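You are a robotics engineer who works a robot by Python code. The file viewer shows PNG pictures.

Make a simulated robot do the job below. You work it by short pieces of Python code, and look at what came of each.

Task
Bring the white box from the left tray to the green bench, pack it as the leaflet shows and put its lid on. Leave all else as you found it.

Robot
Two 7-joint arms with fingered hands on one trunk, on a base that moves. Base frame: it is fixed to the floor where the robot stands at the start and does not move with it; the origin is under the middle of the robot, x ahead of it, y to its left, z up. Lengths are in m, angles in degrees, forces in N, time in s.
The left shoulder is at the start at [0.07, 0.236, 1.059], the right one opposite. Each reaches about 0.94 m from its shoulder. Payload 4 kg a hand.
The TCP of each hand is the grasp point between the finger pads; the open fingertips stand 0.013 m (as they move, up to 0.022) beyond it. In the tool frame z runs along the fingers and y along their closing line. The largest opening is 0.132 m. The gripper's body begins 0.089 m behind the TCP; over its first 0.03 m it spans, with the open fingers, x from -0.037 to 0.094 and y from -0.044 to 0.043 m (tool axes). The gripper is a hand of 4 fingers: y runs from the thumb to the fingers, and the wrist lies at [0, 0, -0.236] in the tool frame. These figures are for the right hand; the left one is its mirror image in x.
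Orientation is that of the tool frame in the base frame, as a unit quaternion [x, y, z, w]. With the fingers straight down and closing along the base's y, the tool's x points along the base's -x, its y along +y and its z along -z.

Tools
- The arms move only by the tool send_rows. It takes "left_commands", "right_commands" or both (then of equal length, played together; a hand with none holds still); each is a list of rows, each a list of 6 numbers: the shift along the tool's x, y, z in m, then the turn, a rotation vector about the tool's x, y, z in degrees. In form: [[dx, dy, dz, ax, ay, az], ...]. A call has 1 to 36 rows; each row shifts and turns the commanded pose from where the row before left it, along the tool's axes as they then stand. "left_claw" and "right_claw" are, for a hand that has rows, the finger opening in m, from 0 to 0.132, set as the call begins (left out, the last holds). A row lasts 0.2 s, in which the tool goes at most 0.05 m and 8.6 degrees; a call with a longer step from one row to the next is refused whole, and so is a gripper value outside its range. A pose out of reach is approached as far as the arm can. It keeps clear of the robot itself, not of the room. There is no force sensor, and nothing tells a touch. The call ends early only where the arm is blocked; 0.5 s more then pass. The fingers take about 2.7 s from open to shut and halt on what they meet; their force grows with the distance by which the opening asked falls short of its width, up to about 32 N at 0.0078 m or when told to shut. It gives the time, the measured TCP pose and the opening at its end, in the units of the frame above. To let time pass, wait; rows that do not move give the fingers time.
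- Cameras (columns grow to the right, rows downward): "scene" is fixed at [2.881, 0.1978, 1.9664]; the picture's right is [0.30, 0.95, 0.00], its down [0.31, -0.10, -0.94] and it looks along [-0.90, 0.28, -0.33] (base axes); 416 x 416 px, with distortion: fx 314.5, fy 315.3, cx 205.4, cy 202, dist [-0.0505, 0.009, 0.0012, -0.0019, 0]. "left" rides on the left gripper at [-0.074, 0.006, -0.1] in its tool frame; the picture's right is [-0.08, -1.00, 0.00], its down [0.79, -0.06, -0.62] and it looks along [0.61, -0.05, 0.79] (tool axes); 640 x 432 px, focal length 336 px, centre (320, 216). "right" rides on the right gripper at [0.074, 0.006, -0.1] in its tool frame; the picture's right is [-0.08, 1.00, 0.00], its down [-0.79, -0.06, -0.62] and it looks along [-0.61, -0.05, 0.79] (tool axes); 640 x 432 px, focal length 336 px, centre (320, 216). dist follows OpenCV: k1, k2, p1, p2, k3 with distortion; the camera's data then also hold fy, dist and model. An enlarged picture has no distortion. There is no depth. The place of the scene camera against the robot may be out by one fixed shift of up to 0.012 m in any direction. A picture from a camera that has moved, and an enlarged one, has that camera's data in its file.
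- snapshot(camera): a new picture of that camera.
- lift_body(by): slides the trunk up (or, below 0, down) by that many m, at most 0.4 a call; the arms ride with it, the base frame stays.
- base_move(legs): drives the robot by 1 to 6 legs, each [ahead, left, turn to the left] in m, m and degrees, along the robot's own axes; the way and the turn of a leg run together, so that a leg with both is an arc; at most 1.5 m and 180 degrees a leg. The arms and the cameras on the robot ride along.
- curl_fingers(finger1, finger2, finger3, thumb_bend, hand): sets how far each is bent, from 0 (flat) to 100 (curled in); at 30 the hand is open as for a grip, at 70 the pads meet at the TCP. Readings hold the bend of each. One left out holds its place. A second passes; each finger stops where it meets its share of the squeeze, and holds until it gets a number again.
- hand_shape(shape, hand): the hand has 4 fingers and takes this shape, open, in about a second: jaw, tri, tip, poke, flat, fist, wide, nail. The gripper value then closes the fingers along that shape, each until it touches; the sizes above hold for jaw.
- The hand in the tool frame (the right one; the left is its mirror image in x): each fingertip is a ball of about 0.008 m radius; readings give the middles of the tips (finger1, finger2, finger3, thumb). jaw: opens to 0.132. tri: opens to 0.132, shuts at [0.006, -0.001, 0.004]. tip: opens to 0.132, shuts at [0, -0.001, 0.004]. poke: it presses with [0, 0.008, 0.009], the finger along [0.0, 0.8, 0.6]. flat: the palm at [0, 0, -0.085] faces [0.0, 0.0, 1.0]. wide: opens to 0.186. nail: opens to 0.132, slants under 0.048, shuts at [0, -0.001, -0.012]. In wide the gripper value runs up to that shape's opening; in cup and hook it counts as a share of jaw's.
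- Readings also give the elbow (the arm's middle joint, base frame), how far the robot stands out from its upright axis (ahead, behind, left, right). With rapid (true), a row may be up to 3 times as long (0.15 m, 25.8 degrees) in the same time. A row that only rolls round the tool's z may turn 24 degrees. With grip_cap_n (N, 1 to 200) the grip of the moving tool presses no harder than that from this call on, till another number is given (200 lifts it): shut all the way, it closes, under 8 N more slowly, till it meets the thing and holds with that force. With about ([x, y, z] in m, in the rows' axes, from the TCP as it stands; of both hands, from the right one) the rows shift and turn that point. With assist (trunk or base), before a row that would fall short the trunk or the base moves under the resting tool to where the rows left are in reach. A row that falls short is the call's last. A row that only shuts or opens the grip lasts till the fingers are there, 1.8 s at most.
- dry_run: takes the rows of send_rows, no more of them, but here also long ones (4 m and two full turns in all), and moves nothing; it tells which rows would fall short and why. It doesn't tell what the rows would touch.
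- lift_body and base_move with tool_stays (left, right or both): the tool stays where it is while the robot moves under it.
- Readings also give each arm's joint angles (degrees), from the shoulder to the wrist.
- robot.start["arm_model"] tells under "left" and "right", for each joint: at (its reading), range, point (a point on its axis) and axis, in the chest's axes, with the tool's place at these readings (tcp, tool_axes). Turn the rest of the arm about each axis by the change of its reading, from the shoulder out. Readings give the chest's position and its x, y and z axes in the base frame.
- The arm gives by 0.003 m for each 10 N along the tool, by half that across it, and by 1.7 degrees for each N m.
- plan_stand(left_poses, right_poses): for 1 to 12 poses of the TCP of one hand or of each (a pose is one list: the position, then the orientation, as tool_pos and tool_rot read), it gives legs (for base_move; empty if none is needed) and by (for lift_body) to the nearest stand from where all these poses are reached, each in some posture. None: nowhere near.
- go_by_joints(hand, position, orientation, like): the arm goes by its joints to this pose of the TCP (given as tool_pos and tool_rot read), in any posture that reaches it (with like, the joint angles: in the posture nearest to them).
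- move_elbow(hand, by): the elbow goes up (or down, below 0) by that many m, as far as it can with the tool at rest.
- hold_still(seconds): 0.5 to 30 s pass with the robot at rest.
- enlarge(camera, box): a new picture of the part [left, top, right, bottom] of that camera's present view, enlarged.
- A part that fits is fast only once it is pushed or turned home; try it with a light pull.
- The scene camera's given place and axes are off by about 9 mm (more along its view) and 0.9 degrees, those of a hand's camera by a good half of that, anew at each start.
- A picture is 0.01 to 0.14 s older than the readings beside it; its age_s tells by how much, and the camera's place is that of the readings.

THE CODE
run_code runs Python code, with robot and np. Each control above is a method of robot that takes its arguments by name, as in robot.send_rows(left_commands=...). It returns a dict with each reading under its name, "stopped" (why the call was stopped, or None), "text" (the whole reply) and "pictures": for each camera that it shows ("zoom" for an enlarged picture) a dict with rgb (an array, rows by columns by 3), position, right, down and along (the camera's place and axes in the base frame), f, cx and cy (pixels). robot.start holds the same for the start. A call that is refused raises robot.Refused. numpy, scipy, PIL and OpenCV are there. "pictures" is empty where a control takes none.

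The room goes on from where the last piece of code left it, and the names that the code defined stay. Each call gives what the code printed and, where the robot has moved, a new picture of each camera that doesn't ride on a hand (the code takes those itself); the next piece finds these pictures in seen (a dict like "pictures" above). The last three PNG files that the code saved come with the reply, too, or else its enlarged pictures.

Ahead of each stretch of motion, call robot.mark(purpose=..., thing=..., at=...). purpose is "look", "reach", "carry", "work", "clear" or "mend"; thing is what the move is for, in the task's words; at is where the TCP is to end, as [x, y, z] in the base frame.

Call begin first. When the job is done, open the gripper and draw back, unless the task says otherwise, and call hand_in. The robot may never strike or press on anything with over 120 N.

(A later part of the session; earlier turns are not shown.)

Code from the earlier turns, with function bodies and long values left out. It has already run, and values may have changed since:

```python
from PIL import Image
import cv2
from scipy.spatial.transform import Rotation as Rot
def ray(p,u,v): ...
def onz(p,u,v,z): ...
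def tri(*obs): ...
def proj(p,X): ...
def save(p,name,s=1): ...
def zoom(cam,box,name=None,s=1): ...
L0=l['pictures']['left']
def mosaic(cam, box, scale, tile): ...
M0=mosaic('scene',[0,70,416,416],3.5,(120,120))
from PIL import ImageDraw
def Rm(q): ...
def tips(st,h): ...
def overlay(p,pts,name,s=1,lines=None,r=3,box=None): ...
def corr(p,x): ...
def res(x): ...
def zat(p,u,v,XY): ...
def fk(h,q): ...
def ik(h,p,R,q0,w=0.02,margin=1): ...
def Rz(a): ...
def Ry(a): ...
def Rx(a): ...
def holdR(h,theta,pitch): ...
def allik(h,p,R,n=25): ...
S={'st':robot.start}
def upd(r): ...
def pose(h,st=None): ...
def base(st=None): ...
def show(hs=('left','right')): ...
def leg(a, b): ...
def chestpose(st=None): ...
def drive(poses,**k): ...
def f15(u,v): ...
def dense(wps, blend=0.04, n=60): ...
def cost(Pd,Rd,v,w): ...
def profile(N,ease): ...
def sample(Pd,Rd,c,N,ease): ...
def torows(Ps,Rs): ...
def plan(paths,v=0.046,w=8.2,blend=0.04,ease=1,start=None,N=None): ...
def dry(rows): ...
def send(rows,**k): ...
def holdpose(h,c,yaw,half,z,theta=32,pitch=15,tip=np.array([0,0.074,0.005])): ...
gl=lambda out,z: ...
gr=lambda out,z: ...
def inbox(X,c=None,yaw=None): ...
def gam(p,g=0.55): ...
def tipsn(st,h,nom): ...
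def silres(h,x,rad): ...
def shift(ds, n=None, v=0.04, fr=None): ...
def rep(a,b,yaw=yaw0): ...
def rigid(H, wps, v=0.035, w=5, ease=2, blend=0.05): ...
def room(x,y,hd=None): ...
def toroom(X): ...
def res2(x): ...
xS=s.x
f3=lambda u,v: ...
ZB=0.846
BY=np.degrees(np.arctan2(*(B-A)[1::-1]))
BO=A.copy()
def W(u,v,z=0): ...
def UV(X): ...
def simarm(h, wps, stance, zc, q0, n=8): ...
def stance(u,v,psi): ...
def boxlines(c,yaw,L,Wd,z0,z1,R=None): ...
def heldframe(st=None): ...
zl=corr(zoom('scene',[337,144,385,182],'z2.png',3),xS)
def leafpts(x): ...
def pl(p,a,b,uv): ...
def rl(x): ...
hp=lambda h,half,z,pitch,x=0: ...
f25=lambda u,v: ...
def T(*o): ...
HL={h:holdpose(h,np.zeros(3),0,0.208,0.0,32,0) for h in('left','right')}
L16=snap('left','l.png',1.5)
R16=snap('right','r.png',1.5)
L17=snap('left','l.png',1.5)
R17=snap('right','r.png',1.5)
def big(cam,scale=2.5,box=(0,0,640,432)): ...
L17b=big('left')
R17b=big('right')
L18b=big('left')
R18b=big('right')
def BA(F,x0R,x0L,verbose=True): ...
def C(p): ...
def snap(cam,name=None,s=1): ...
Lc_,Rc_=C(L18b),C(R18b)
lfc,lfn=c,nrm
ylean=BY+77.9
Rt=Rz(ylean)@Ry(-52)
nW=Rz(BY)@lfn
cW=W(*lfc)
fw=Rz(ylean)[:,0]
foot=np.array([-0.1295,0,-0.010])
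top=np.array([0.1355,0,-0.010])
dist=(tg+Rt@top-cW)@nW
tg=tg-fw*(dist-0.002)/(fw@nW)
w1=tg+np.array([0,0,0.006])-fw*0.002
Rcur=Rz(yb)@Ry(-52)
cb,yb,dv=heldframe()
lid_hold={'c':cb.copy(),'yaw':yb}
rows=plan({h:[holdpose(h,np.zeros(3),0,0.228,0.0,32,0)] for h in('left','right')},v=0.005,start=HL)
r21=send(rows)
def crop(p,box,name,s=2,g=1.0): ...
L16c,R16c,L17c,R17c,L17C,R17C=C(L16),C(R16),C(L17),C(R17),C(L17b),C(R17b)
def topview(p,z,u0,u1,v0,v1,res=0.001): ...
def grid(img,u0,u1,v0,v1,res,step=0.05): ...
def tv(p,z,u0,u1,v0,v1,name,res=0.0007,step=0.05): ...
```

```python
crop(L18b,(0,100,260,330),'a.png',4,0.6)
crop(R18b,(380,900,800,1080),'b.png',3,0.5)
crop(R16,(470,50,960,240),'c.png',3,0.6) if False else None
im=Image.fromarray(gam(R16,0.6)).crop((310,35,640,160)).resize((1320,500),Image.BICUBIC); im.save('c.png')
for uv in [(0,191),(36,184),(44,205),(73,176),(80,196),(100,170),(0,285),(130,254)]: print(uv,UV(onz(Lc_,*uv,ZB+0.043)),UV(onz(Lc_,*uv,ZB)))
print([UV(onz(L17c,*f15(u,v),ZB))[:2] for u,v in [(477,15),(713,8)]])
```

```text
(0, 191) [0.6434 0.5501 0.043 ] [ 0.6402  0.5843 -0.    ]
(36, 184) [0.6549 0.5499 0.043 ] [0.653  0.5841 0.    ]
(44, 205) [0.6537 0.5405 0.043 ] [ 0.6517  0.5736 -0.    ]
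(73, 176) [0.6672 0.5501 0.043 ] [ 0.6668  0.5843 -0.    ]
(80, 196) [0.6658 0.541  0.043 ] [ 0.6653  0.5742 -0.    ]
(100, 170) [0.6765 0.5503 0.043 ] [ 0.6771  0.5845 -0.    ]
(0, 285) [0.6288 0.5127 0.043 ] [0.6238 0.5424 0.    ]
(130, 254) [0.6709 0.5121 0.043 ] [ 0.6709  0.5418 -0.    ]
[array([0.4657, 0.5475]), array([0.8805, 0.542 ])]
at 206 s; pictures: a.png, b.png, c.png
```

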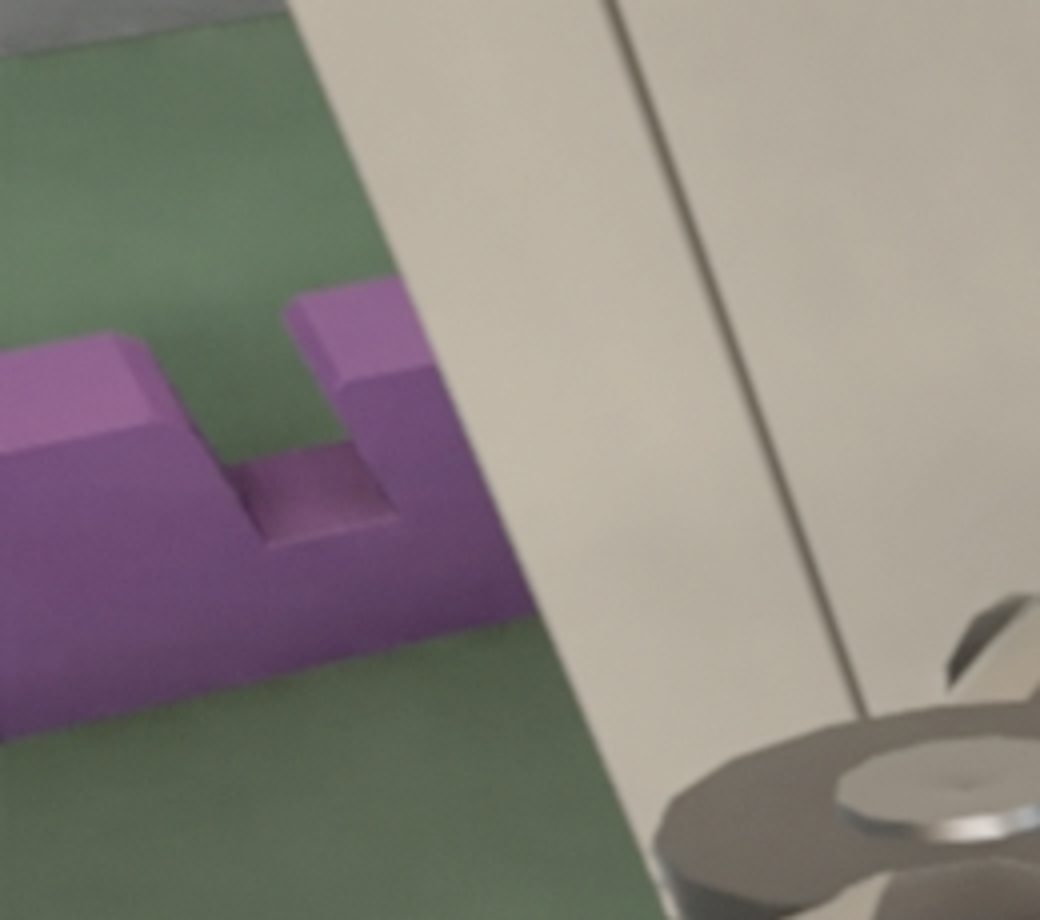

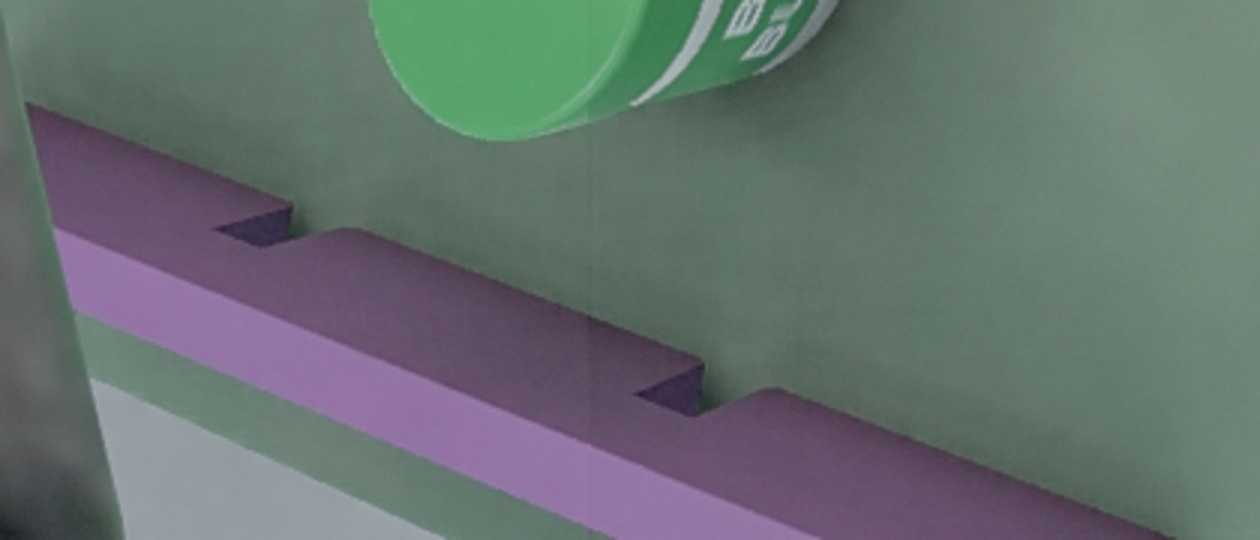

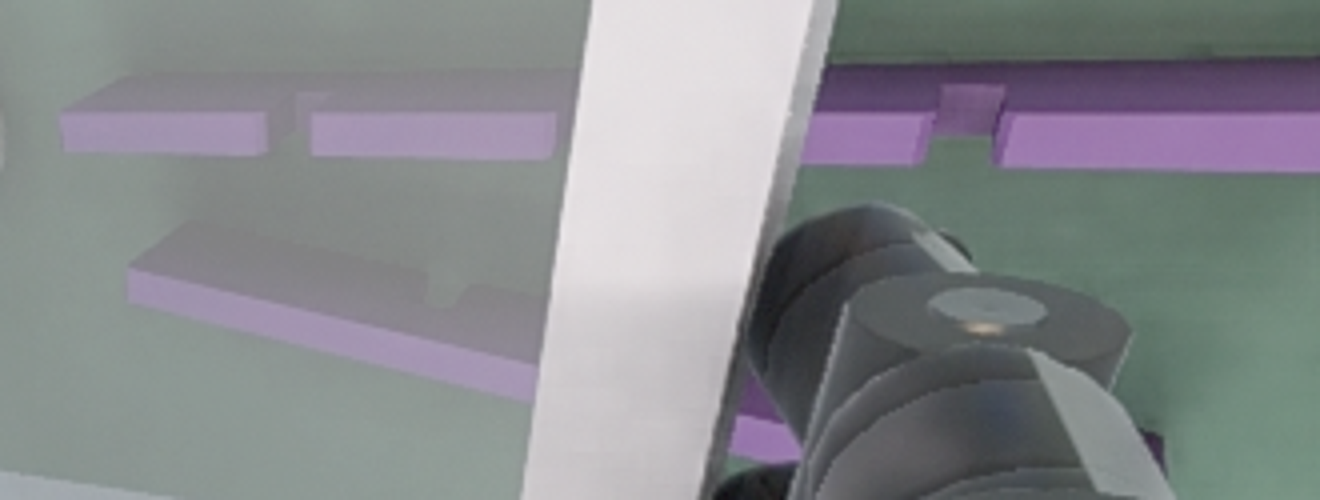

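```python
Mc=corr(M0,xS)
print('post top',UV(zat(Mc,1172,86,W(0.03,0.6))),'rail',UV(zat(Mc,1160,186,W(0.03,0.59))),UV(zat(Mc,1158,204,W(0.03,0.59))))
zl_=UV(zat(Mc,1172,86,W(0.03,0.6)))[2]; print('lamp',UV(onz(Mc,1105,79,ZB+zl_)))
def onplane(p,u,v,c,n):
    o,d=ray(p,u,v); return o+d*((c-o)@n)/(d@n)
LFc=np.array([UV(onplane(zl,*f3(u,v),cW,nW)) for u,v in [(48,772),(361,290),(1032,462)]]); print(LFc)
e1=LFc[2]-LFc[1];e2=LFc[0]-LFc[1]
LEAF=np.array([LFc[1]+a*e1+b*e2 for a in np.linspace(0,1,40) for b in np.linspace(0,1,20)])
def Rtool(yaw,tx=0,ty=0):
    # tool x at bench yaw (deg), z down; tx: lean about bench u (wrist toward the front if >0); ty: about bench v
    return Rz(BY)@Rx(tx)@Ry(ty)@Rz(yaw)@np.diag([1.,-1,-1])
def segd(Pts,a,b):
    t=np.clip((Pts-a)@(b-a)/((b-a)@(b-a)),0,1); return np.linalg.norm(Pts-a-t[:,None]*(b-a),axis=1).min()
def simpath(h,wps,sv,zc,q0,n=8,pr=True):
    Rc=Rz(sv[2]);c=np.r_[sv[:2],zc]+Rc@[0.003,0,0];q=np.array(q0,float)
    p0,R0_,_,_=fk(h,q)
    Pd,Rd=dense([(p0,R0_)]+[(Rc.T@(p-c),Rc.T@R) for p,R in wps],0,n); worst=0; dl=1; vw=-1
    for k,(p,R) in enumerate(zip(Pd[1:],Rd[1:])):
        q,e=ik(h,p,R.as_matrix(),q,w=0.05); worst=max(worst,e)
        pp,RR,pts,_=fk(h,q); J=np.array([UV(c+Rc@x) for x in list(pts)+[pp+RR@[0,0,-0.1],pp]])
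        dl=min(dl,segd(LEAF,J[3],J[4])-0.048,segd(LEAF,J[4],J[5])-0.05,segd(LEAF,J[5],J[7])-0.046,segd(LEAF,J[7],J[8])-0.04)
        if pr and (k+1)%n==0: print('  ',h,q.round(0),'err',round(worst,1),'elb',J[3].round(2),'j5',J[4].round(2),'j6',J[5].round(2),'leaf clr',round(dl,3)); dl=1; worst=0
    return q
print(Rtool(0,20)[:,2],Rz(-BY)@Rtool(0,20)[:,2])
sv0=chestpose()
ql=simpath('left',[(W(0.60,0.20,0.20),Rtool(0,15))],sv0,1.348,r21['left_joint angles'])
qr=simpath('right',[(W(1.05,0.22,0.27),Rtool(0,25))],sv0,1.348,r21['right_joint angles'])
for v_,zc in ((-0.1,1.45),(-0.04,1.45),(0.0,1.45)):
    print(v_,zc); sv=stance(0.78,v_,90)
    simpath('left',[(W(0.605,0.546,0.12),Rtool(0,0)),(W(0.605,0.546,0.03),Rtool(0,0))],sv,zc,ql)
    simpath('right',[(W(0.98,0.55,0.3),Rtool(0,20)),(W(0.98,0.6,0.1),Rtool(0,20)),(W(0.98,0.6,0.03),Rtool(0,20))],sv,zc,qr)
```

```text
post top [0.0346 0.6043 1.0793] rail [0.0455 0.6046 0.6232] [0.0471 0.6061 0.5383]
lamp [-13.3741  13.0248   1.0793]
[[0.6523 0.28   0.0086]
 [0.6871 0.4456 0.3045]
 [1.2339 0.3283 0.3051]]
[-0.047   0.3388 -0.9397] [-0.      0.342  -0.9397]
   left [ 121.   54. -129.  130.  -67.   -9.   -7.] err 0.2 elb [0.34 0.06 0.6 ] j5 [0.6  0.13 0.51] j6 [0.6  0.14 0.43] leaf clr 0.046
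   right [ 119.   39. -118.  117.  -61.   -6.  -25.] err 0.1 elb [ 1.27 -0.07  0.63] j5 [1.05 0.09 0.56] j6 [1.05 0.12 0.48] leaf clr 0.039
-0.1 1.45
   left [  89.   11. -133.   56.  -52.   22.  -37.] err 0.1 elb [0.5  0.32 0.58] j5 [0.62 0.52 0.43] j6 [0.61 0.55 0.36] leaf clr 0.07
   left [  76.    3. -138.   36.  -45.   27.  -39.] err 0.0 elb [0.55 0.3  0.5 ] j5 [0.63 0.52 0.34] j6 [0.61 0.55 0.27] leaf clr 0.049
   right [ 109.   32. -122.   94.  -58.   -3.  -29.] err 0.0 elb [1.18 0.27 0.69] j5 [0.98 0.45 0.6 ] j6 [0.98 0.47 0.52] leaf clr 0.066
   right [  85.   20. -128.   64.  -39.   -3.  -39.] err 0.0 elb [1.11 0.3  0.56] j5 [0.98 0.5  0.4 ] j6 [0.98 0.52 0.32] leaf clr 0.083
   right [  76.   14. -130.   51.  -34.   -1.  -41.] err 0.0 elb [1.08 0.3  0.5 ] j5 [0.98 0.49 0.33] j6 [0.98 0.52 0.25] leaf clr 0.045
-0.04 1.45
   left [  92.   19. -130.   76.  -52.   11.  -30.] err 0.0 elb [0.45 0.37 0.6 ] j5 [0.61 0.53 0.43] j6 [0.61 0.55 0.36] leaf clr 0.077
   left [  81.   14. -133.   62.  -46.   11.  -34.] err 0.0 elb [0.48 0.37 0.53] j5 [0.61 0.53 0.34] j6 [0.61 0.55 0.27] leaf clr 0.07
   right [ 112.   37. -122.  108.  -60.   -8.  -22.] err 0.0 elb [1.2  0.31 0.7 ] j5 [0.98 0.45 0.6 ] j6 [0.98 0.47 0.52] leaf clr 0.111
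   right [  88.   26. -129.   81.  -40.  -13.  -34.] err 0.0 elb [1.15 0.35 0.57] j5 [0.99 0.51 0.4 ] j6 [0.98 0.52 0.32] leaf clr 0.084
   right [  79.   22. -130.   70.  -33.  -12.  -37.] err 0.0 elb [1.12 0.35 0.52] j5 [0.99 0.51 0.33] j6 [0.98 0.52 0.25] leaf clr 0.068
0.0 1.45
   left [  93.   23. -129.   86.  -52.    5.  -26.] err 0.0 elb [0.43 0.4  0.6 ] j5 [0.61 0.54 0.43] j6 [0.61 0.55 0.36] leaf clr 0.081
   left [  82.   18. -132.   74.  -45.    4.  -30.] err 0.0 elb [0.46 0.4  0.54] j5 [0.61 0.54 0.34] j6 [0.61 0.55 0.27] leaf clr 0.077
   right [ 113.   40. -122.  117.  -62.  -11.  -17.] err 0.0 elb [1.22 0.34 0.7 ] j5 [0.98 0.46 0.6 ] j6 [0.98 0.47 0.52] leaf clr 0.112
   right [  89.   30. -129.   90.  -40.  -18.  -31.] err 0.0 elb [1.17 0.38 0.58] j5 [0.99 0.51 0.4 ] j6 [0.98 0.52 0.32] leaf clr 0.084
   right [  80.   26. -131.   80.  -33.  -18.  -35.] err 0.0 elb [1.14 0.39 0.53] j5 [0.99 0.51 0.33] j6 [0.98 0.52 0.25] leaf clr 0.08
at 206 s; pictures: none, as the robot has not moved
```

```python
print('column front',onz(C(dict(L0,cam='left')),365,190,0.3),onz(C(dict(L0,cam='left')),365,190,0.25))
def back(h,d):
    p,R=pose(h); return (p-R[:,2]*d,R)
rows=plan({'left':[back('left',0.07),(W(0.57,0.24,0.20),Rtool(0,10))],'right':[back('right',0.07),(W(1.02,0.25,0.27),Rtool(0,22))]},blend=0.03); d=dry(rows)
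assert 'every row is in reach' in d['text']
robot.mark(purpose='reach',thing='long divider',at=W(0.615,0.546,0.03).tolist())
r22=send(rows); show()
r23=upd(robot.lift_body(by=0.10)); show()
print(UV(pose('left')[0]),UV(pose('right')[0]))
L23b=big('left',2);R23b=big('right',2); save(L23b,'l.png');save(R23b,'r.png')
```

```text
column front [-0.0312  0.007   0.3   ] [-0.0636 -0.0034  0.25  ]
18 rows: left hand would fall short: row 2 (row 2: joint 3, 7 at its end (1 is at the shoulder); short by 0.044 m and 0.0 degrees; another posture of the arm reaches the last pose; with assist the robot looks for a place from which the rows are in reach)
right hand would fall short: row 2 (row 2: joint 3, 7 at its end (1 is at the shoulder); short by 0.034 m and 0.0 degrees; another posture of the arm reaches the last pose; with assist the robot looks for a place from which the rows are in reach)
left fingertips at the last pose, as now bent (base frame): [[-1.114, 3.511, 1.028], [-1.091, 3.514, 1.028], [-1.069, 3.517, 1.028], [-1.111, 3.66, 1.056]]
right fingertips at the last pose, as now bent (base frame): [[-0.625, 3.595, 1.084], [-0.647, 3.591, 1.084], [-0.67, 3.588, 1.084], [-0.666, 3.729, 1.142]]
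Traceback (most recent call last):
  File "code49", line 6, in <module>
    assert 'every row is in reach' in d['text']
           ^^^^^^^^^^^^^^^^^^^^^^^^^^^^^^^^^^^^
AssertionError
at 206 s; pictures: scene
```

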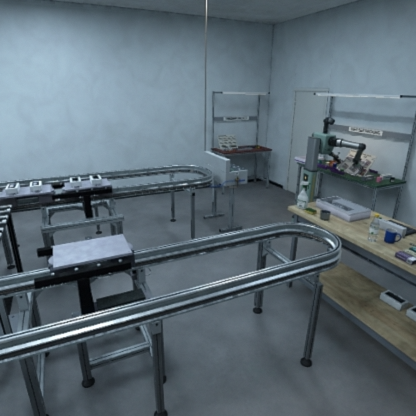

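```python
Rlid=Rz(lid_hold['yaw'])@Ry(-52)
LID=np.array([UV(lid_hold['c']+Rlid@[a,b,z]) for a in np.linspace(-0.13,0.135,20) for b in np.linspace(-0.215,0.215,30) for z in (-0.01,0.012)])
def frac(Ra,Rb,f): return Ra@Rot.from_rotvec(Rot.from_matrix(Ra.T@Rb).as_rotvec()*f).as_matrix()
def play(h,rows,start=None):
    p,R=start or pose(h); out=[(p,R)]
    for r in rows[h+'_commands']:
        p=p+R@np.array(r[:3]); R=R@Rot.from_rotvec(np.radians(r[3:])).as_matrix(); out.append((p,R))
    return out
def tipclear(h,rows,cloud):
    nom=np.array(S['st'][h+'_fingertips']); return np.array([min(np.linalg.norm(cloud-UV(t),axis=1).min() for t in p+nom@R.T)-0.009 for p,R in play(h,rows)]).round(3)
def away(h,Rg,out,f):
    p,R=pose(h); s=1 if h=='left' else -1; ball=p+R@[0,0.074,0.005]+Rlid@[0.01,s*0.012,out]; R2=frac(R,Rg,f); return ball-R2@[0,0.074,0.005],R2
rows=plan({'left':[away('left',Rtool(0,10),0.05,0.2),(W(0.57,0.24,0.20),Rtool(0,10))],'right':[away('right',Rtool(0,22),0.05,0.2),(W(1.05,0.20,0.28),Rtool(0,22))]},blend=0.03); d=dry(rows)
for h in('left','right'): print(tipclear(h,rows,np.vstack([LID,LEAF])))
```

```text
16 rows: every row is in reach
left fingertips at the last pose, as now bent (base frame): [[-1.114, 3.511, 1.028], [-1.091, 3.514, 1.028], [-1.068, 3.517, 1.028], [-1.111, 3.66, 1.056]]
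right fingertips at the last pose, as now bent (base frame): [[-0.588, 3.55, 1.094], [-0.611, 3.546, 1.094], [-0.634, 3.543, 1.094], [-0.629, 3.683, 1.152]]
[0.013 0.015 0.019 0.032 0.046 0.058 0.065 0.061 0.057 0.053 0.05  0.052 0.062 0.076 0.092 0.105 0.113]
[0.014 0.015 0.02  0.031 0.04  0.047 0.053 0.059 0.065 0.071 0.069 0.067 0.067 0.069 0.071 0.073 0.073]
at 206 s; pictures: scene
```

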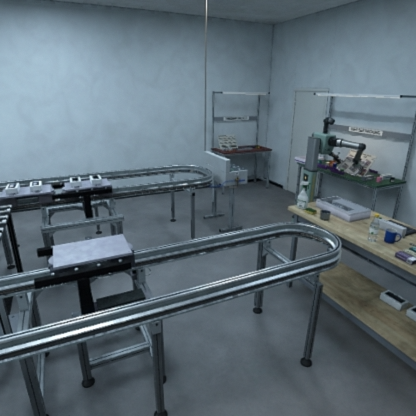

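```python
robot.mark(purpose='reach',thing='long divider',at=W(0.615,0.546,0.03).tolist())
r22=send(rows); show()
L22b=big('left',2);R22b=big('right',2)
r23=upd(robot.lift_body(by=0.10))
r24=drive([stance(0.80,-0.07,90)]); show()
print(UV(pose('left')[0]),UV(pose('right')[0]))
L24b=big('left',2);R24b=big('right',2); save(L24b,'l.png');save(R24b,'r.png'); save(L22b,'l0.png')
```

```text
left [-1.1005, 3.5866, 1.0455] [0.994, 0.068, -0.004, -0.089] w 0.1319 q [111.4, 58.8, -115.8, 117.8, -74.5, -3.3, -21.3] elb [-1.3146, 3.3636, 1.4129]
right [-0.6188, 3.6124, 1.1269] [0.98, 0.065, -0.012, -0.187] w 0.132 q [116.1, 40.9, -109.4, 117.6, -69.8, -3.3, -25.4] elb [-0.3562, 3.3642, 1.462]
base [-0.8175, 3.066, 86.4] chest [-0.8184, 3.0707, 1.3489] out [0.643, 0.288, 0.597, 0.515] t 210.3
legs [[0.241, 0.004, 11.511]]
left [-1.2136, 3.7588, 1.1437] [0.982, 0.169, -0.013, -0.088] w 0.1319 q [111.7, 58.7, -116.4, 117.8, -74.2, -3.4, -21.3] elb [-1.379, 3.4969, 1.5144]
right [-0.7489, 3.8826, 1.2265] [0.968, 0.166, -0.032, -0.185] w 0.132 q [116.2, 40.9, -109.7, 117.7, -69.6, -3.3, -25.2] elb [-0.4421, 3.6905, 1.5661]
base [-0.8319, 3.3062, 98.2] chest [-0.8314, 3.3128, 1.4495] out [0.644, 0.288, 0.597, 0.515] t 214.8
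[0.4828 0.4283 0.2977] [0.9601 0.4871 0.3805]
at 215 s; pictures: scene, l.png, r.png, l0.png
```

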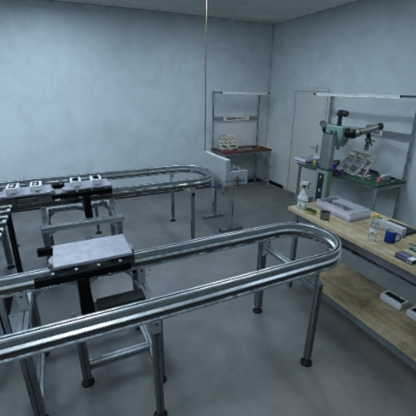

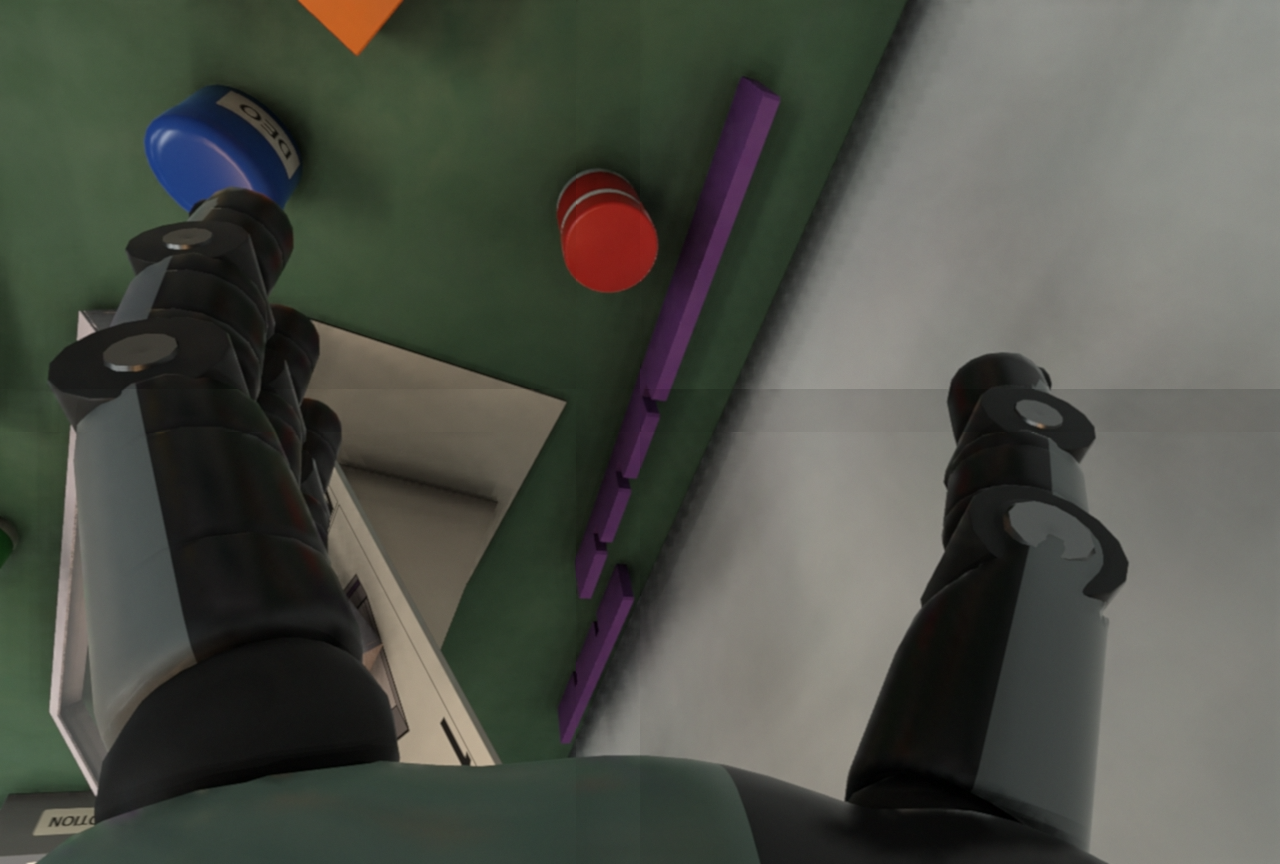

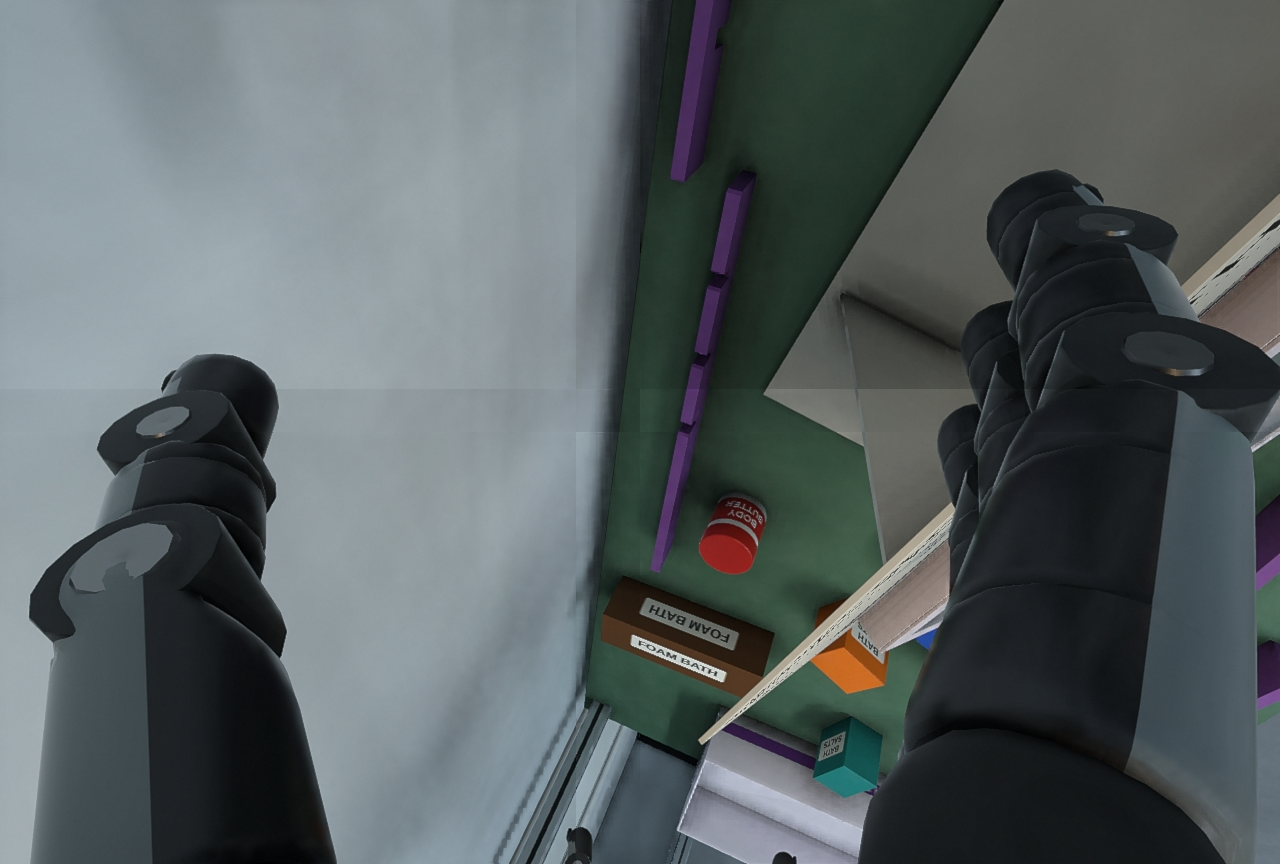

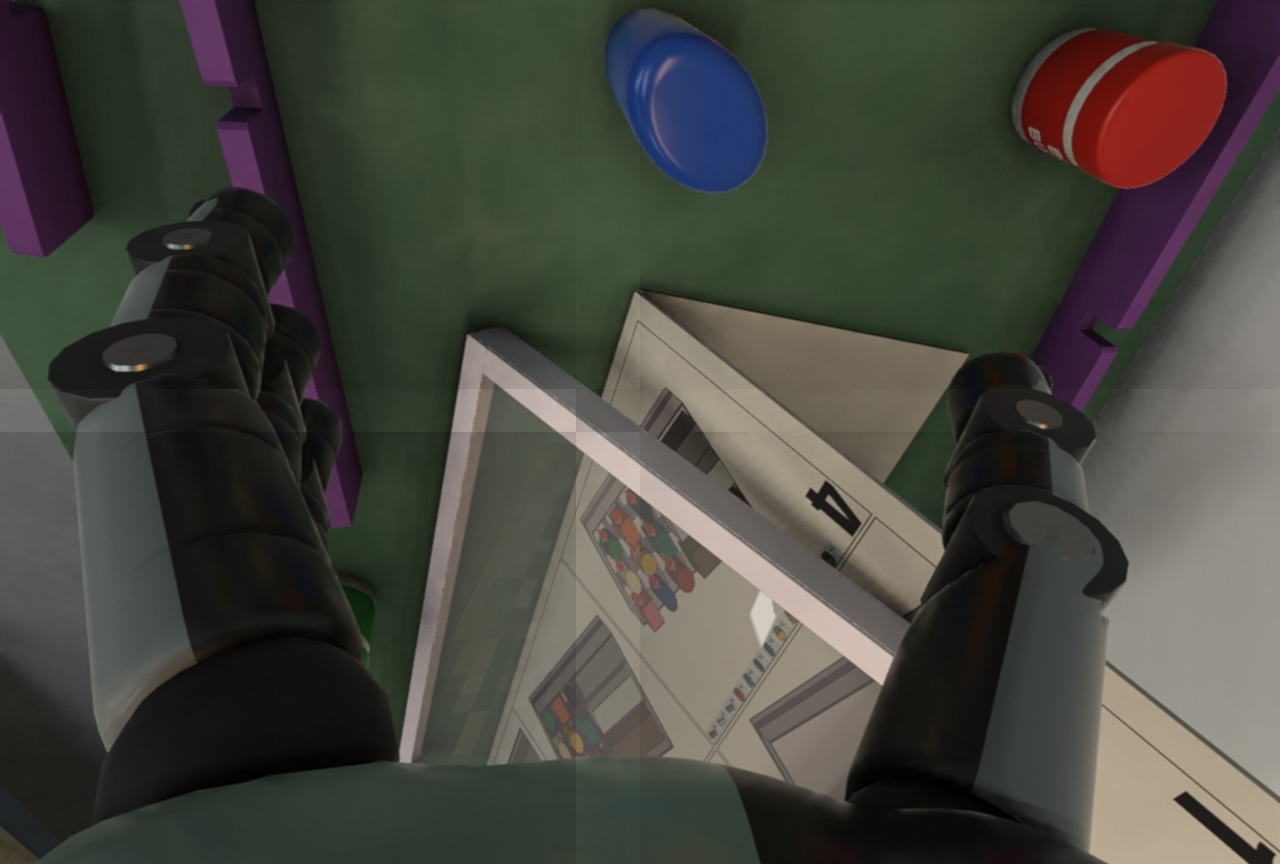

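```python
Lq,Rq=C(L24b),C(R24b)
print('long2 left end',T((Lq,779,98),(Rq,651,570)),T((Lq,764,94),(Rq,660,571)))
print('long2 right end',T((Lq,591,599),(Rq,727,190)),T((Lq,580,597),(Rq,742,193)))
print('short3 left end',T((Lq,635,598),(Rq,671,180)),T((Lq,624,596),(Rq,686,183)))
H=0.043
print('L top',[UV(onz(Lq,u,v,ZB+H))[:2] for u,v in [(779,98),(764,94),(665,401),(651,399),(591,599),(580,597),(635,598),(624,596),(570,742),(562,740)]])
print('R top',[UV(onz(Rq,u,v,ZB+H))[:2] for u,v in [(651,570),(660,571),(727,190),(742,193),(671,180),(686,183),(696,0),(714,0)]])
print('back edge',[UV(onz(Lq,u,v,ZB))[:2] for u,v in [(906,0),(700,460)]],[UV(onz(Rq,u,v,ZB))[:2] for u,v in [(672,0),(640,250),(586,697)]])
print('red',T((Lq,610,242),(Rq,727,552)),T((Lq,610,242),(C(L22b),1163,114)))
print('post-wall', UV(onz(Rq,588,699,ZB)))
Rsn=snap('right'); 
print(zl_)
```

```text
long2 left end (array([0.456 , 0.5462, 0.0412]), [0.0023, 0.0023]) (array([0.4566, 0.5376, 0.0388]), [0.0031, 0.0031])
long2 right end (array([0.8688, 0.5442, 0.0406]), [0.0004, 0.0004]) (array([0.8687, 0.5344, 0.0389]), [0.0005, 0.0005])
short3 left end (array([0.8656, 0.5835, 0.0403]), [0.0006, 0.0006]) (array([0.8655, 0.5734, 0.0386]), [0.0007, 0.0007])
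L top [array([0.4556, 0.5479]), array([0.4558, 0.5392]), array([0.6527, 0.5456]), array([0.6526, 0.5354]), array([0.8659, 0.5436]), array([0.8638, 0.5333]), array([0.8625, 0.5828]), array([0.8603, 0.572 ]), array([1.1066, 0.5771]), array([1.1019, 0.5673])]
R top [array([0.46  , 0.5435]), array([0.4641, 0.5338]), array([0.8698, 0.5432]), array([0.8704, 0.5331]), array([0.8668, 0.582 ]), array([0.8674, 0.5714]), array([0.9699, 0.5823]), array([0.9716, 0.5719])]
back edge [array([0.3968, 0.618 ]), array([0.7349, 0.6119])] [array([0.9606, 0.611 ]), array([0.7888, 0.6124]), array([0.0438, 0.6136])]
red (array([0.5452, 0.4749, 0.0556]), [0.002, 0.002]) (array([0.543 , 0.4753, 0.063 ]), [0.0006, 0.0006])
post-wall [ 0.0404  0.61   -0.    ]
1.0792862785703818
at 215 s; pictures: none, as the robot has not moved
```

```python
gL=(W(0.62,0.5415,0.032),Rtool(-0.6,0)); gR=(W(0.988,0.577,0.032),Rtool(-0.5,6))
up=lambda g,d:(g[0]-g[1][:,2]*d,g[1])
rows=plan({'left':[(W(0.59,0.53,0.17),Rtool(1,2)),up(gL,0.06)],'right':[(W(0.98,0.525,0.26),Rtool(3,14)),up(gR,0.06)]},N=14); d=dry(rows)
assert 'every row is in reach' in d['text']
r25=send(rows,left_claw=0.028,right_claw=0.026); show()
print(UV(pose('left')[0]),UV(pose('right')[0]),UV(r25['right_elbow']),r25['left_fingertips'],r25['right_fingertips'])
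L25b=big('left',2);R25b=big('right',2); save(L25b,'l.png');save(R25b,'r.png')
z25=corr(zoom('scene',[320,120,400,200],'z1.png',2),xS)
```

```text
14 rows: every row is in reach
left fingertips at the last pose, as now bent (base frame): [[-1.107, 3.813, 0.935], [-1.084, 3.816, 0.935], [-1.061, 3.819, 0.935], [-1.103, 3.965, 0.936]]
right fingertips at the last pose, as now bent (base frame): [[-0.7, 3.899, 0.924], [-0.723, 3.896, 0.924], [-0.746, 3.893, 0.924], [-0.742, 4.043, 0.942]]
left [-1.0943, 3.889, 0.9402] [0.998, 0.062, -0.003, 0.001] w 0.0289 q [83.4, 17.9, -119.6, 62.7, -58.9, 7.9, -42.1] elb [-1.1995, 3.6639, 1.4]
right [-0.7323, 3.9663, 0.9377] [0.996, 0.064, -0.003, -0.055] w 0.0249 q [83.2, 20.2, -119.8, 64.0, -53.7, 2.8, -41.2] elb [-0.5582, 3.7486, 1.3942]
base [-0.8318, 3.306, 98.2] chest [-0.8311, 3.3118, 1.4504] out [0.7, 0.288, 0.401, 0.415] t 218.0
[0.6189 0.5409 0.0942] [0.9881 0.5677 0.0917] [1.1306 0.3282 0.5482] [[-0.0229, 0.0223, 0.0053], [0.0005, 0.0201, 0.0052], [0.0231, 0.0215, 0.0053], [0.0, -0.023, 0.0037]] [[0.0235, 0.0208, 0.0052], [-0.0001, 0.0211, 0.0046], [-0.0228, 0.0215, 0.005], [0.0003, -0.0221, 0.0045]]
at 218 s; pictures: scene, l.png, r.png, z1.png
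```

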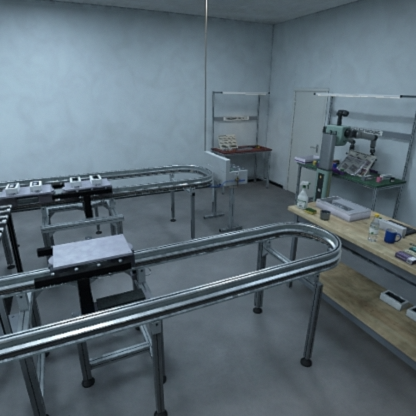

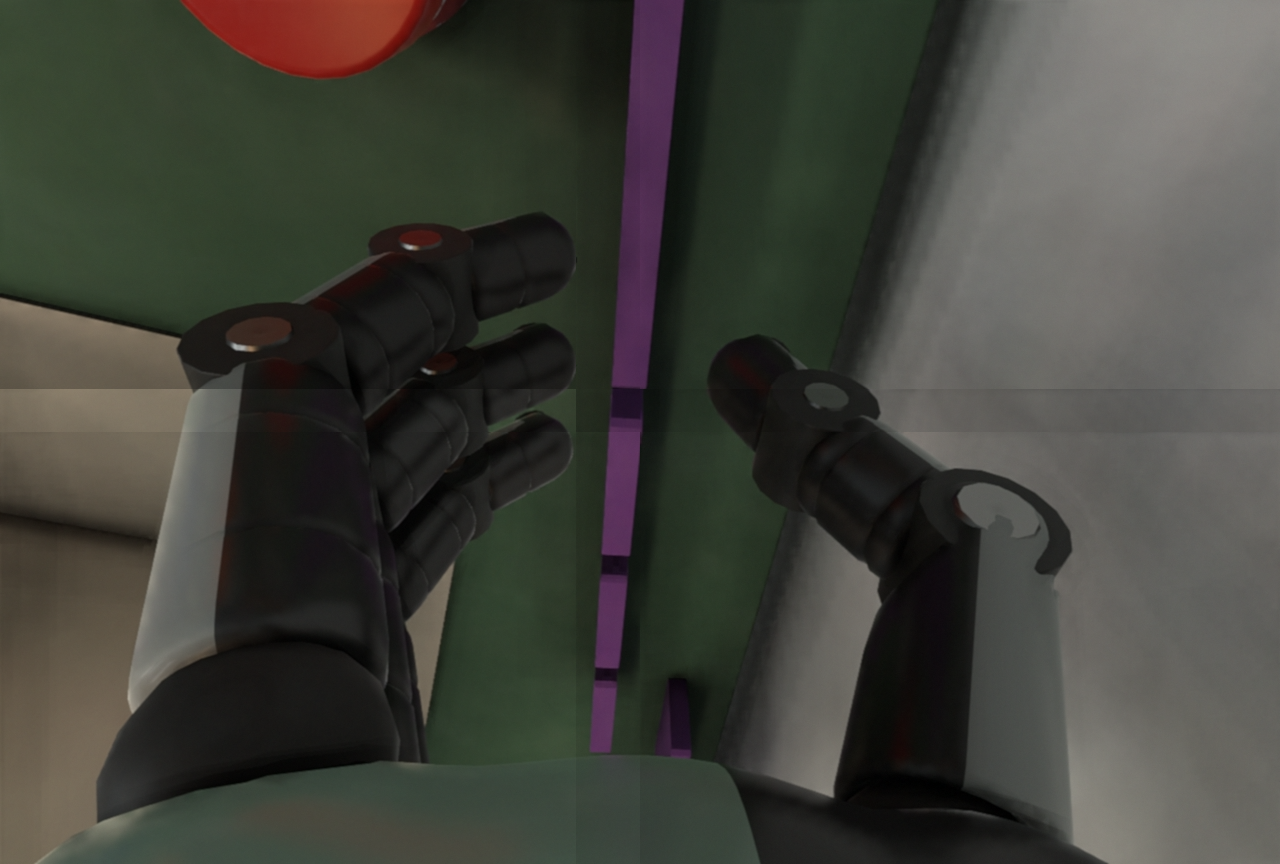

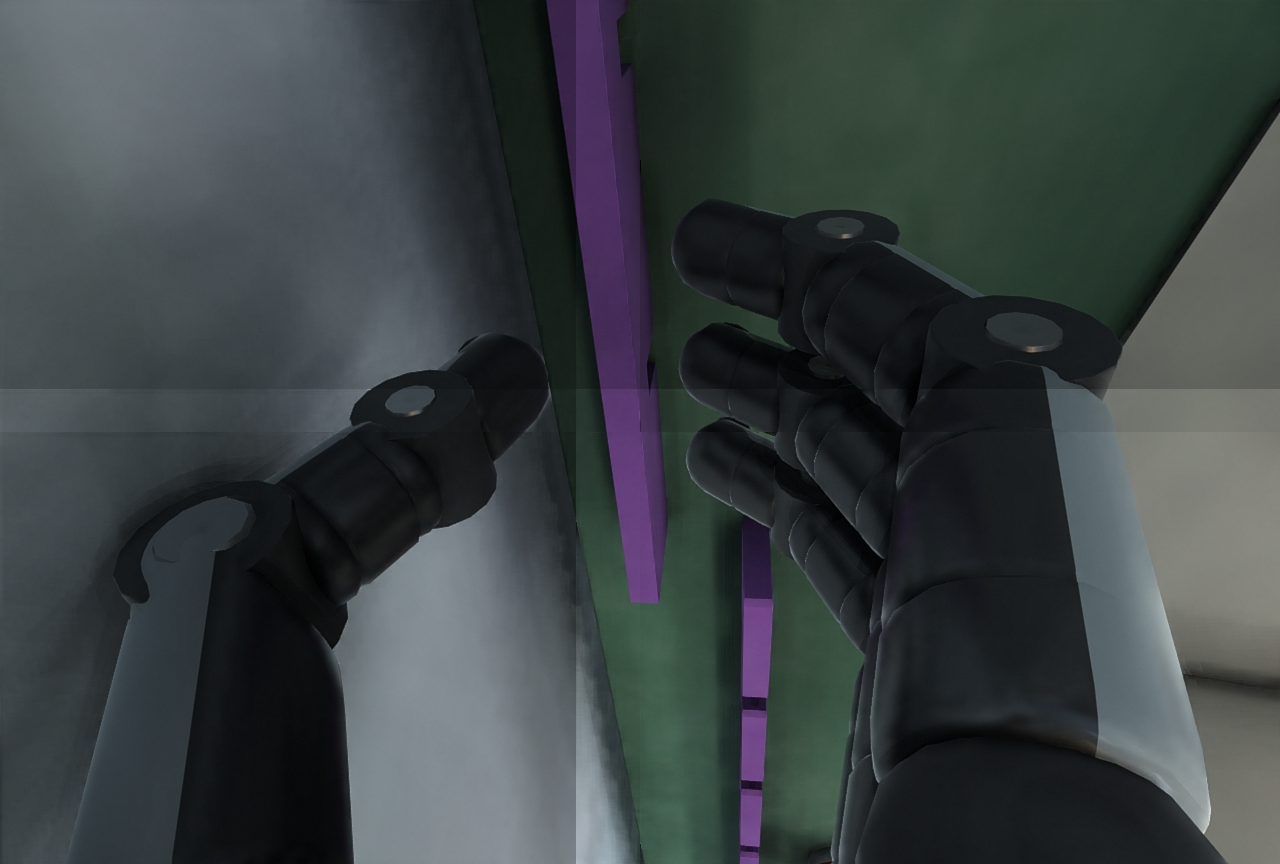

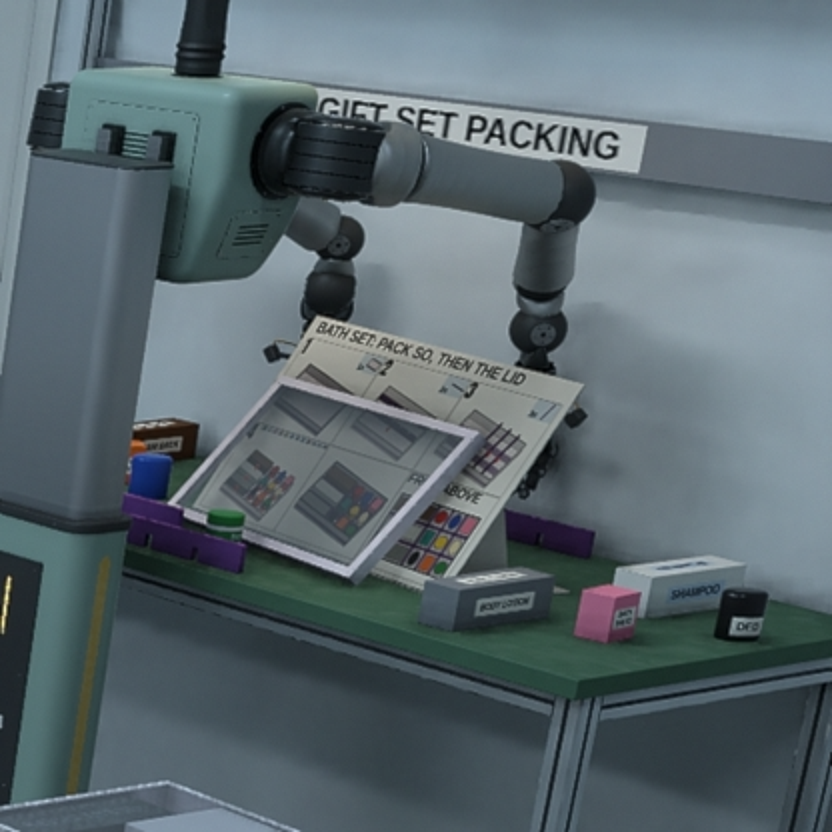

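```python
Lq,Rq=C(L25b),C(R25b)
def intool(p,h,u,v,x,st=None):
    P_,R_=pose(h,st); X=onplane(p,u,v,P_+R_[:,0]*x,R_[:,0]); return R_.T@(X-P_),UV(X)
for nm,uv,x in [('thumb mid hinge',(200,535),0.011),('thumb mid outer',(114,575),0.011),('thumb dist hinge',(410,400),0.010),('f mid hinge',(1023,332),0.034),('f mid outer',(1121,345),0.034),('f dist hinge',(840,228),0.033)]: print(nm,*intool(Rq,'right',*uv,x))
for H in (0.041,0.043):
    print(H,'L top',[UV(onz(Lq,u,v,ZB+H))[:2] for u,v in [(634,0),(684,0),(612,386),(645,387),(607,428),(641,429),(590,752),(611,752)]])
    print('R top',[UV(onz(Rq,u,v,ZB+H))[:2] for u,v in [(547,0),(600,0),(631,603),(658,603),(744,600),(773,600)]])
print('back edge',[UV(onz(Rq,u,v,ZB))[:2] for u,v in [(474,0),(540,340),(640,850)]],[UV(onz(Lq,u,v,ZB))[:2] for u,v in [(937,0),(718,755)]])
print('slot',UV(onz(Rq,655,362,ZB)),UV(onz(Rq,655,390,ZB)),UV(onz(Rq,632,65,ZB)))
print(T((Lq,590,752),(Rq,773,600)),T((Lq,611,752),(Rq,744,600)))
```

```text
thumb mid hinge [ 0.011  -0.0516 -0.043 ] [0.9995 0.6142 0.1401]
thumb mid outer [ 0.011  -0.0593 -0.0491] [0.9995 0.6211 0.1471]
thumb dist hinge [ 0.01   -0.0325 -0.013 ] [0.9984 0.5985 0.1082]
f mid hinge [ 0.034  0.046 -0.044] [1.0216 0.5169 0.1304]
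f mid outer [ 0.034   0.0535 -0.0476] [1.0215 0.5089 0.1331]
f dist hinge [ 0.033   0.0355 -0.0109] [1.0207 0.5309 0.0987]
0.041 L top [array([0.557 , 0.5365]), array([0.5564, 0.5469]), array([0.654 , 0.5354]), array([0.6537, 0.5452]), array([0.6697, 0.5345]), array([0.6694, 0.545 ]), array([0.8709, 0.5325]), array([0.8702, 0.5429])]
R top [array([1.0467, 0.5821]), array([1.0458, 0.5716]), array([0.8614, 0.5833]), array([0.862 , 0.5735]), array([0.8654, 0.5429]), array([0.8659, 0.5329])]
0.043 L top [array([0.5569, 0.5365]), array([0.5562, 0.5468]), array([0.6526, 0.5355]), array([0.6524, 0.5451]), array([0.6682, 0.5345]), array([0.6679, 0.5449]), array([0.8669, 0.5326]), array([0.8663, 0.5428])]
R top [array([1.0468, 0.5816]), array([1.046 , 0.5713]), array([0.864 , 0.5828]), array([0.8646, 0.5731]), array([0.8679, 0.5429]), array([0.8684, 0.5331])]
back edge [array([1.0451, 0.6106]), array([0.9475, 0.6113]), array([0.5311, 0.6139])] [array([0.5557, 0.6151]), array([0.9505, 0.6104])]
slot [ 0.9381  0.5728 -0.    ] [ 0.9267  0.5737 -0.    ] [ 1.0279  0.5721 -0.    ]
(array([0.8678, 0.5328, 0.0425]), [0.0002, 0.0002]) (array([0.8673, 0.5429, 0.0425]), [0.0, 0.0])
at 218 s; pictures: none, as the robot has not moved
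```

```python
def attips(c,R,ty=-0.001,tz=0.005): return (np.array(c)-R@[0,ty,tz],R)
gL=attips(W(0.62,0.5407,0.027),Rtool(-0.72,0)); gR=attips(W(0.988,0.5745,0.028),Rtool(-0.4,15))
rows=plan({'left':[gL],'right':[(gR[0]+[0,0,0.035],gR[1]),gR]},v=0.015,w=4,blend=0.01); d=dry(rows)
assert 'every row is in reach' in d['text']
r26=send(rows); show(); print(UV(pose('left')[0]),UV(gL[0]),UV(pose('right')[0]),UV(gR[0]))
L26=snap('left','l.png',1.5);R26=snap('right','r.png',1.5)
```

```text
6 rows: every row is in reach
left fingertips at the last pose, as now bent (base frame): [[-1.112, 3.864, 0.873], [-1.089, 3.868, 0.873], [-1.066, 3.871, 0.873], [-1.095, 3.912, 0.875]]
right fingertips at the last pose, as now bent (base frame): [[-0.707, 3.956, 0.869], [-0.73, 3.953, 0.869], [-0.753, 3.95, 0.869], [-0.736, 3.994, 0.881]]
left [-1.0893, 3.8888, 0.8765] [0.998, 0.062, 0.004, 0.0] w 0.0293 q [77.2, 13.4, -123.5, 53.5, -52.4, 10.0, -43.6] elb [-1.1765, 3.6632, 1.3561]
right [-0.7339, 3.9714, 0.8776] [0.99, 0.064, -0.009, -0.127] w 0.0257 q [77.6, 20.7, -122.9, 65.1, -41.5, -7.4, -40.3] elb [-0.5575, 3.7433, 1.3597]
base [-0.8319, 3.3062, 98.2] chest [-0.8321, 3.3122, 1.4472] out [0.699, 0.288, 0.375, 0.419] t 220.1
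[0.6238 0.54   0.0305] [0.62   0.5397 0.032 ] [0.9872 0.573  0.0316] [0.988  0.5722 0.0326]
at 220 s; pictures: scene, l.png, r.png
```

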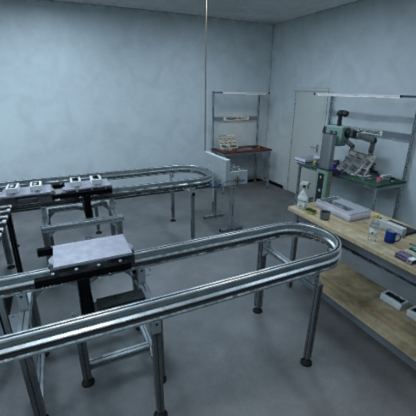

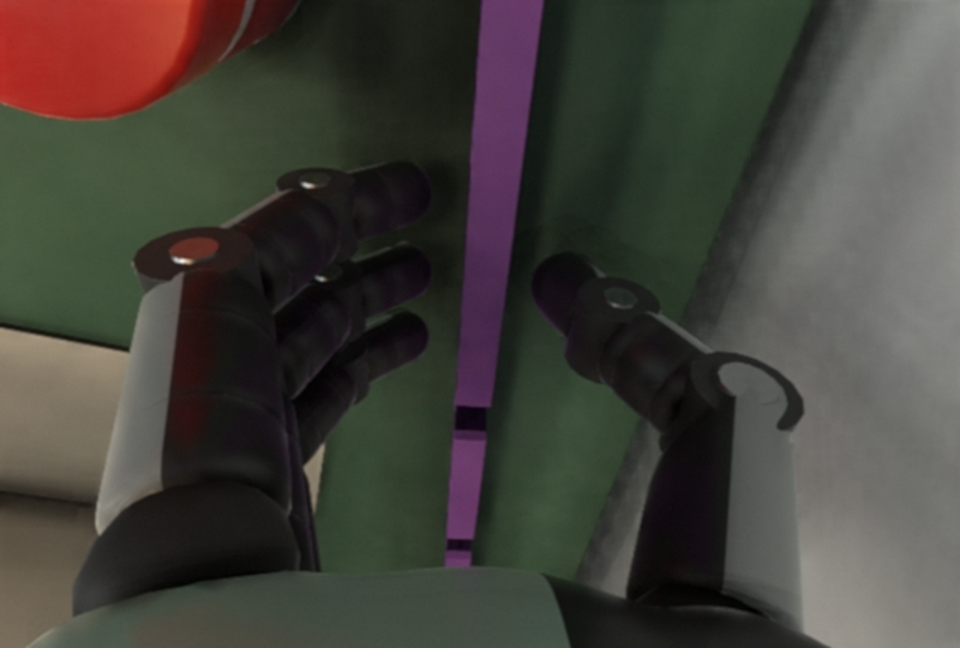

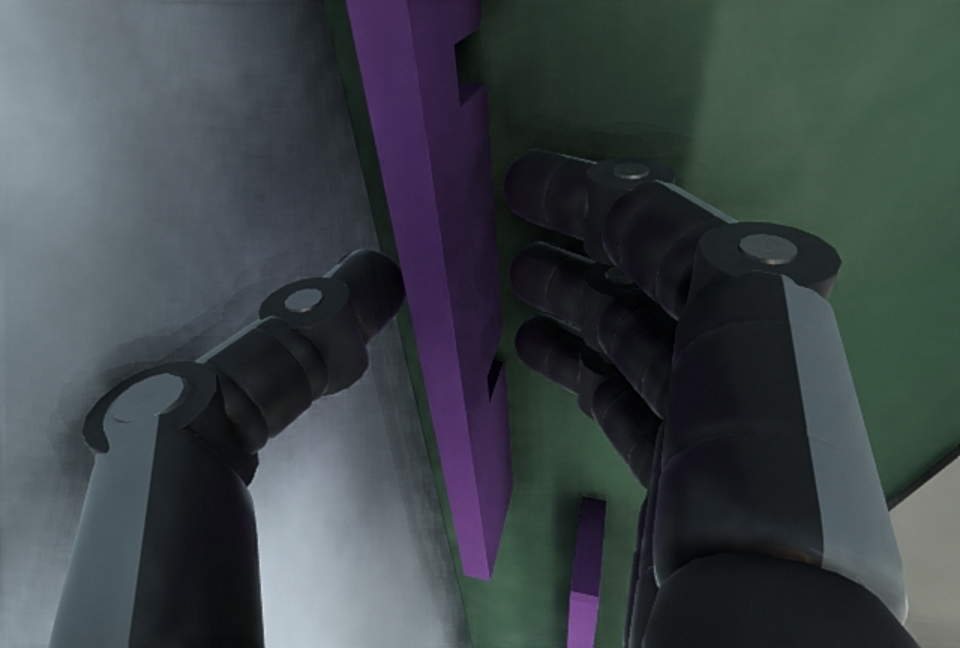

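```python
Z=[[0.,0,0,0,0,0]]
r27=upd(robot.send_rows(left_commands=Z,right_commands=Z,left_claw=0.0,right_claw=0.0,grip_cap_n=25)); show()
print(r27['left_fingertips'],r27['right_fingertips'])
L27=snap('left','l0.png',1.5);R27=snap('right','r0.png',1.5)
robot.mark(purpose='carry',thing='long divider',at=W(0.095,0.21,0.035).tolist())
pl_,Rl_=pose('left');pr_,Rr_=pose('right')
rows=plan({'left':[(pl_+[0,0,0.13],Rl_)],'right':[(pr_+[0,0,0.04]-Rz(BY)[:,1]*0.004,Rr_),(pr_+[0,0,0.13]-Rz(BY)[:,1]*0.04,Rr_)]},v=0.03,ease=2)
r28=send(rows); show()
L28b=big('left',2);R28b=big('right',2); save(L28b,'l.png');save(R28b,'r.png')
```

```text
left [-1.0902, 3.8877, 0.8767] [0.998, 0.062, 0.004, 0.0] w 0.0079 q [77.3, 13.7, -123.4, 54.0, -52.5, 9.8, -43.5] elb [-1.1764, 3.6616, 1.3553]
right [-0.7339, 3.9711, 0.8776] [0.99, 0.064, -0.009, -0.127] w 0.0051 q [77.6, 20.7, -122.9, 65.1, -41.6, -7.4, -40.3] elb [-0.5575, 3.7433, 1.3597]
base [-0.8319, 3.3062, 98.2] chest [-0.8321, 3.3121, 1.4472] out [0.692, 0.288, 0.377, 0.419] t 222.5
[[-0.0232, 0.0098, 0.0046], [-0.0007, 0.0105, 0.0053], [0.0235, 0.0092, 0.0043], [0.0003, -0.0123, 0.0018]] [[0.0229, 0.0121, 0.005], [0.0002, 0.0101, 0.0049], [-0.0226, 0.0113, 0.006], [0.0007, -0.0102, 0.0036]]
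left [-1.0904, 3.8877, 1.0085] [0.998, 0.062, 0.004, 0.0] w 0.0079 q [91.0, 21.9, -117.7, 72.3, -63.6, 9.0, -38.5] elb [-1.2198, 3.6572, 1.4427]
right [-0.7266, 3.9324, 1.0094] [0.99, 0.063, -0.009, -0.128] w 0.005 q [92.5, 32.1, -119.0, 92.2, -54.7, -11.8, -30.1] elb [-0.4909, 3.7384, 1.4467]
base [-0.8319, 3.3062, 98.2] chest [-0.8318, 3.3127, 1.4495] out [0.672, 0.288, 0.423, 0.48] t 224.4
at 224 s; pictures: scene, r0.png, l.png, r.png
```

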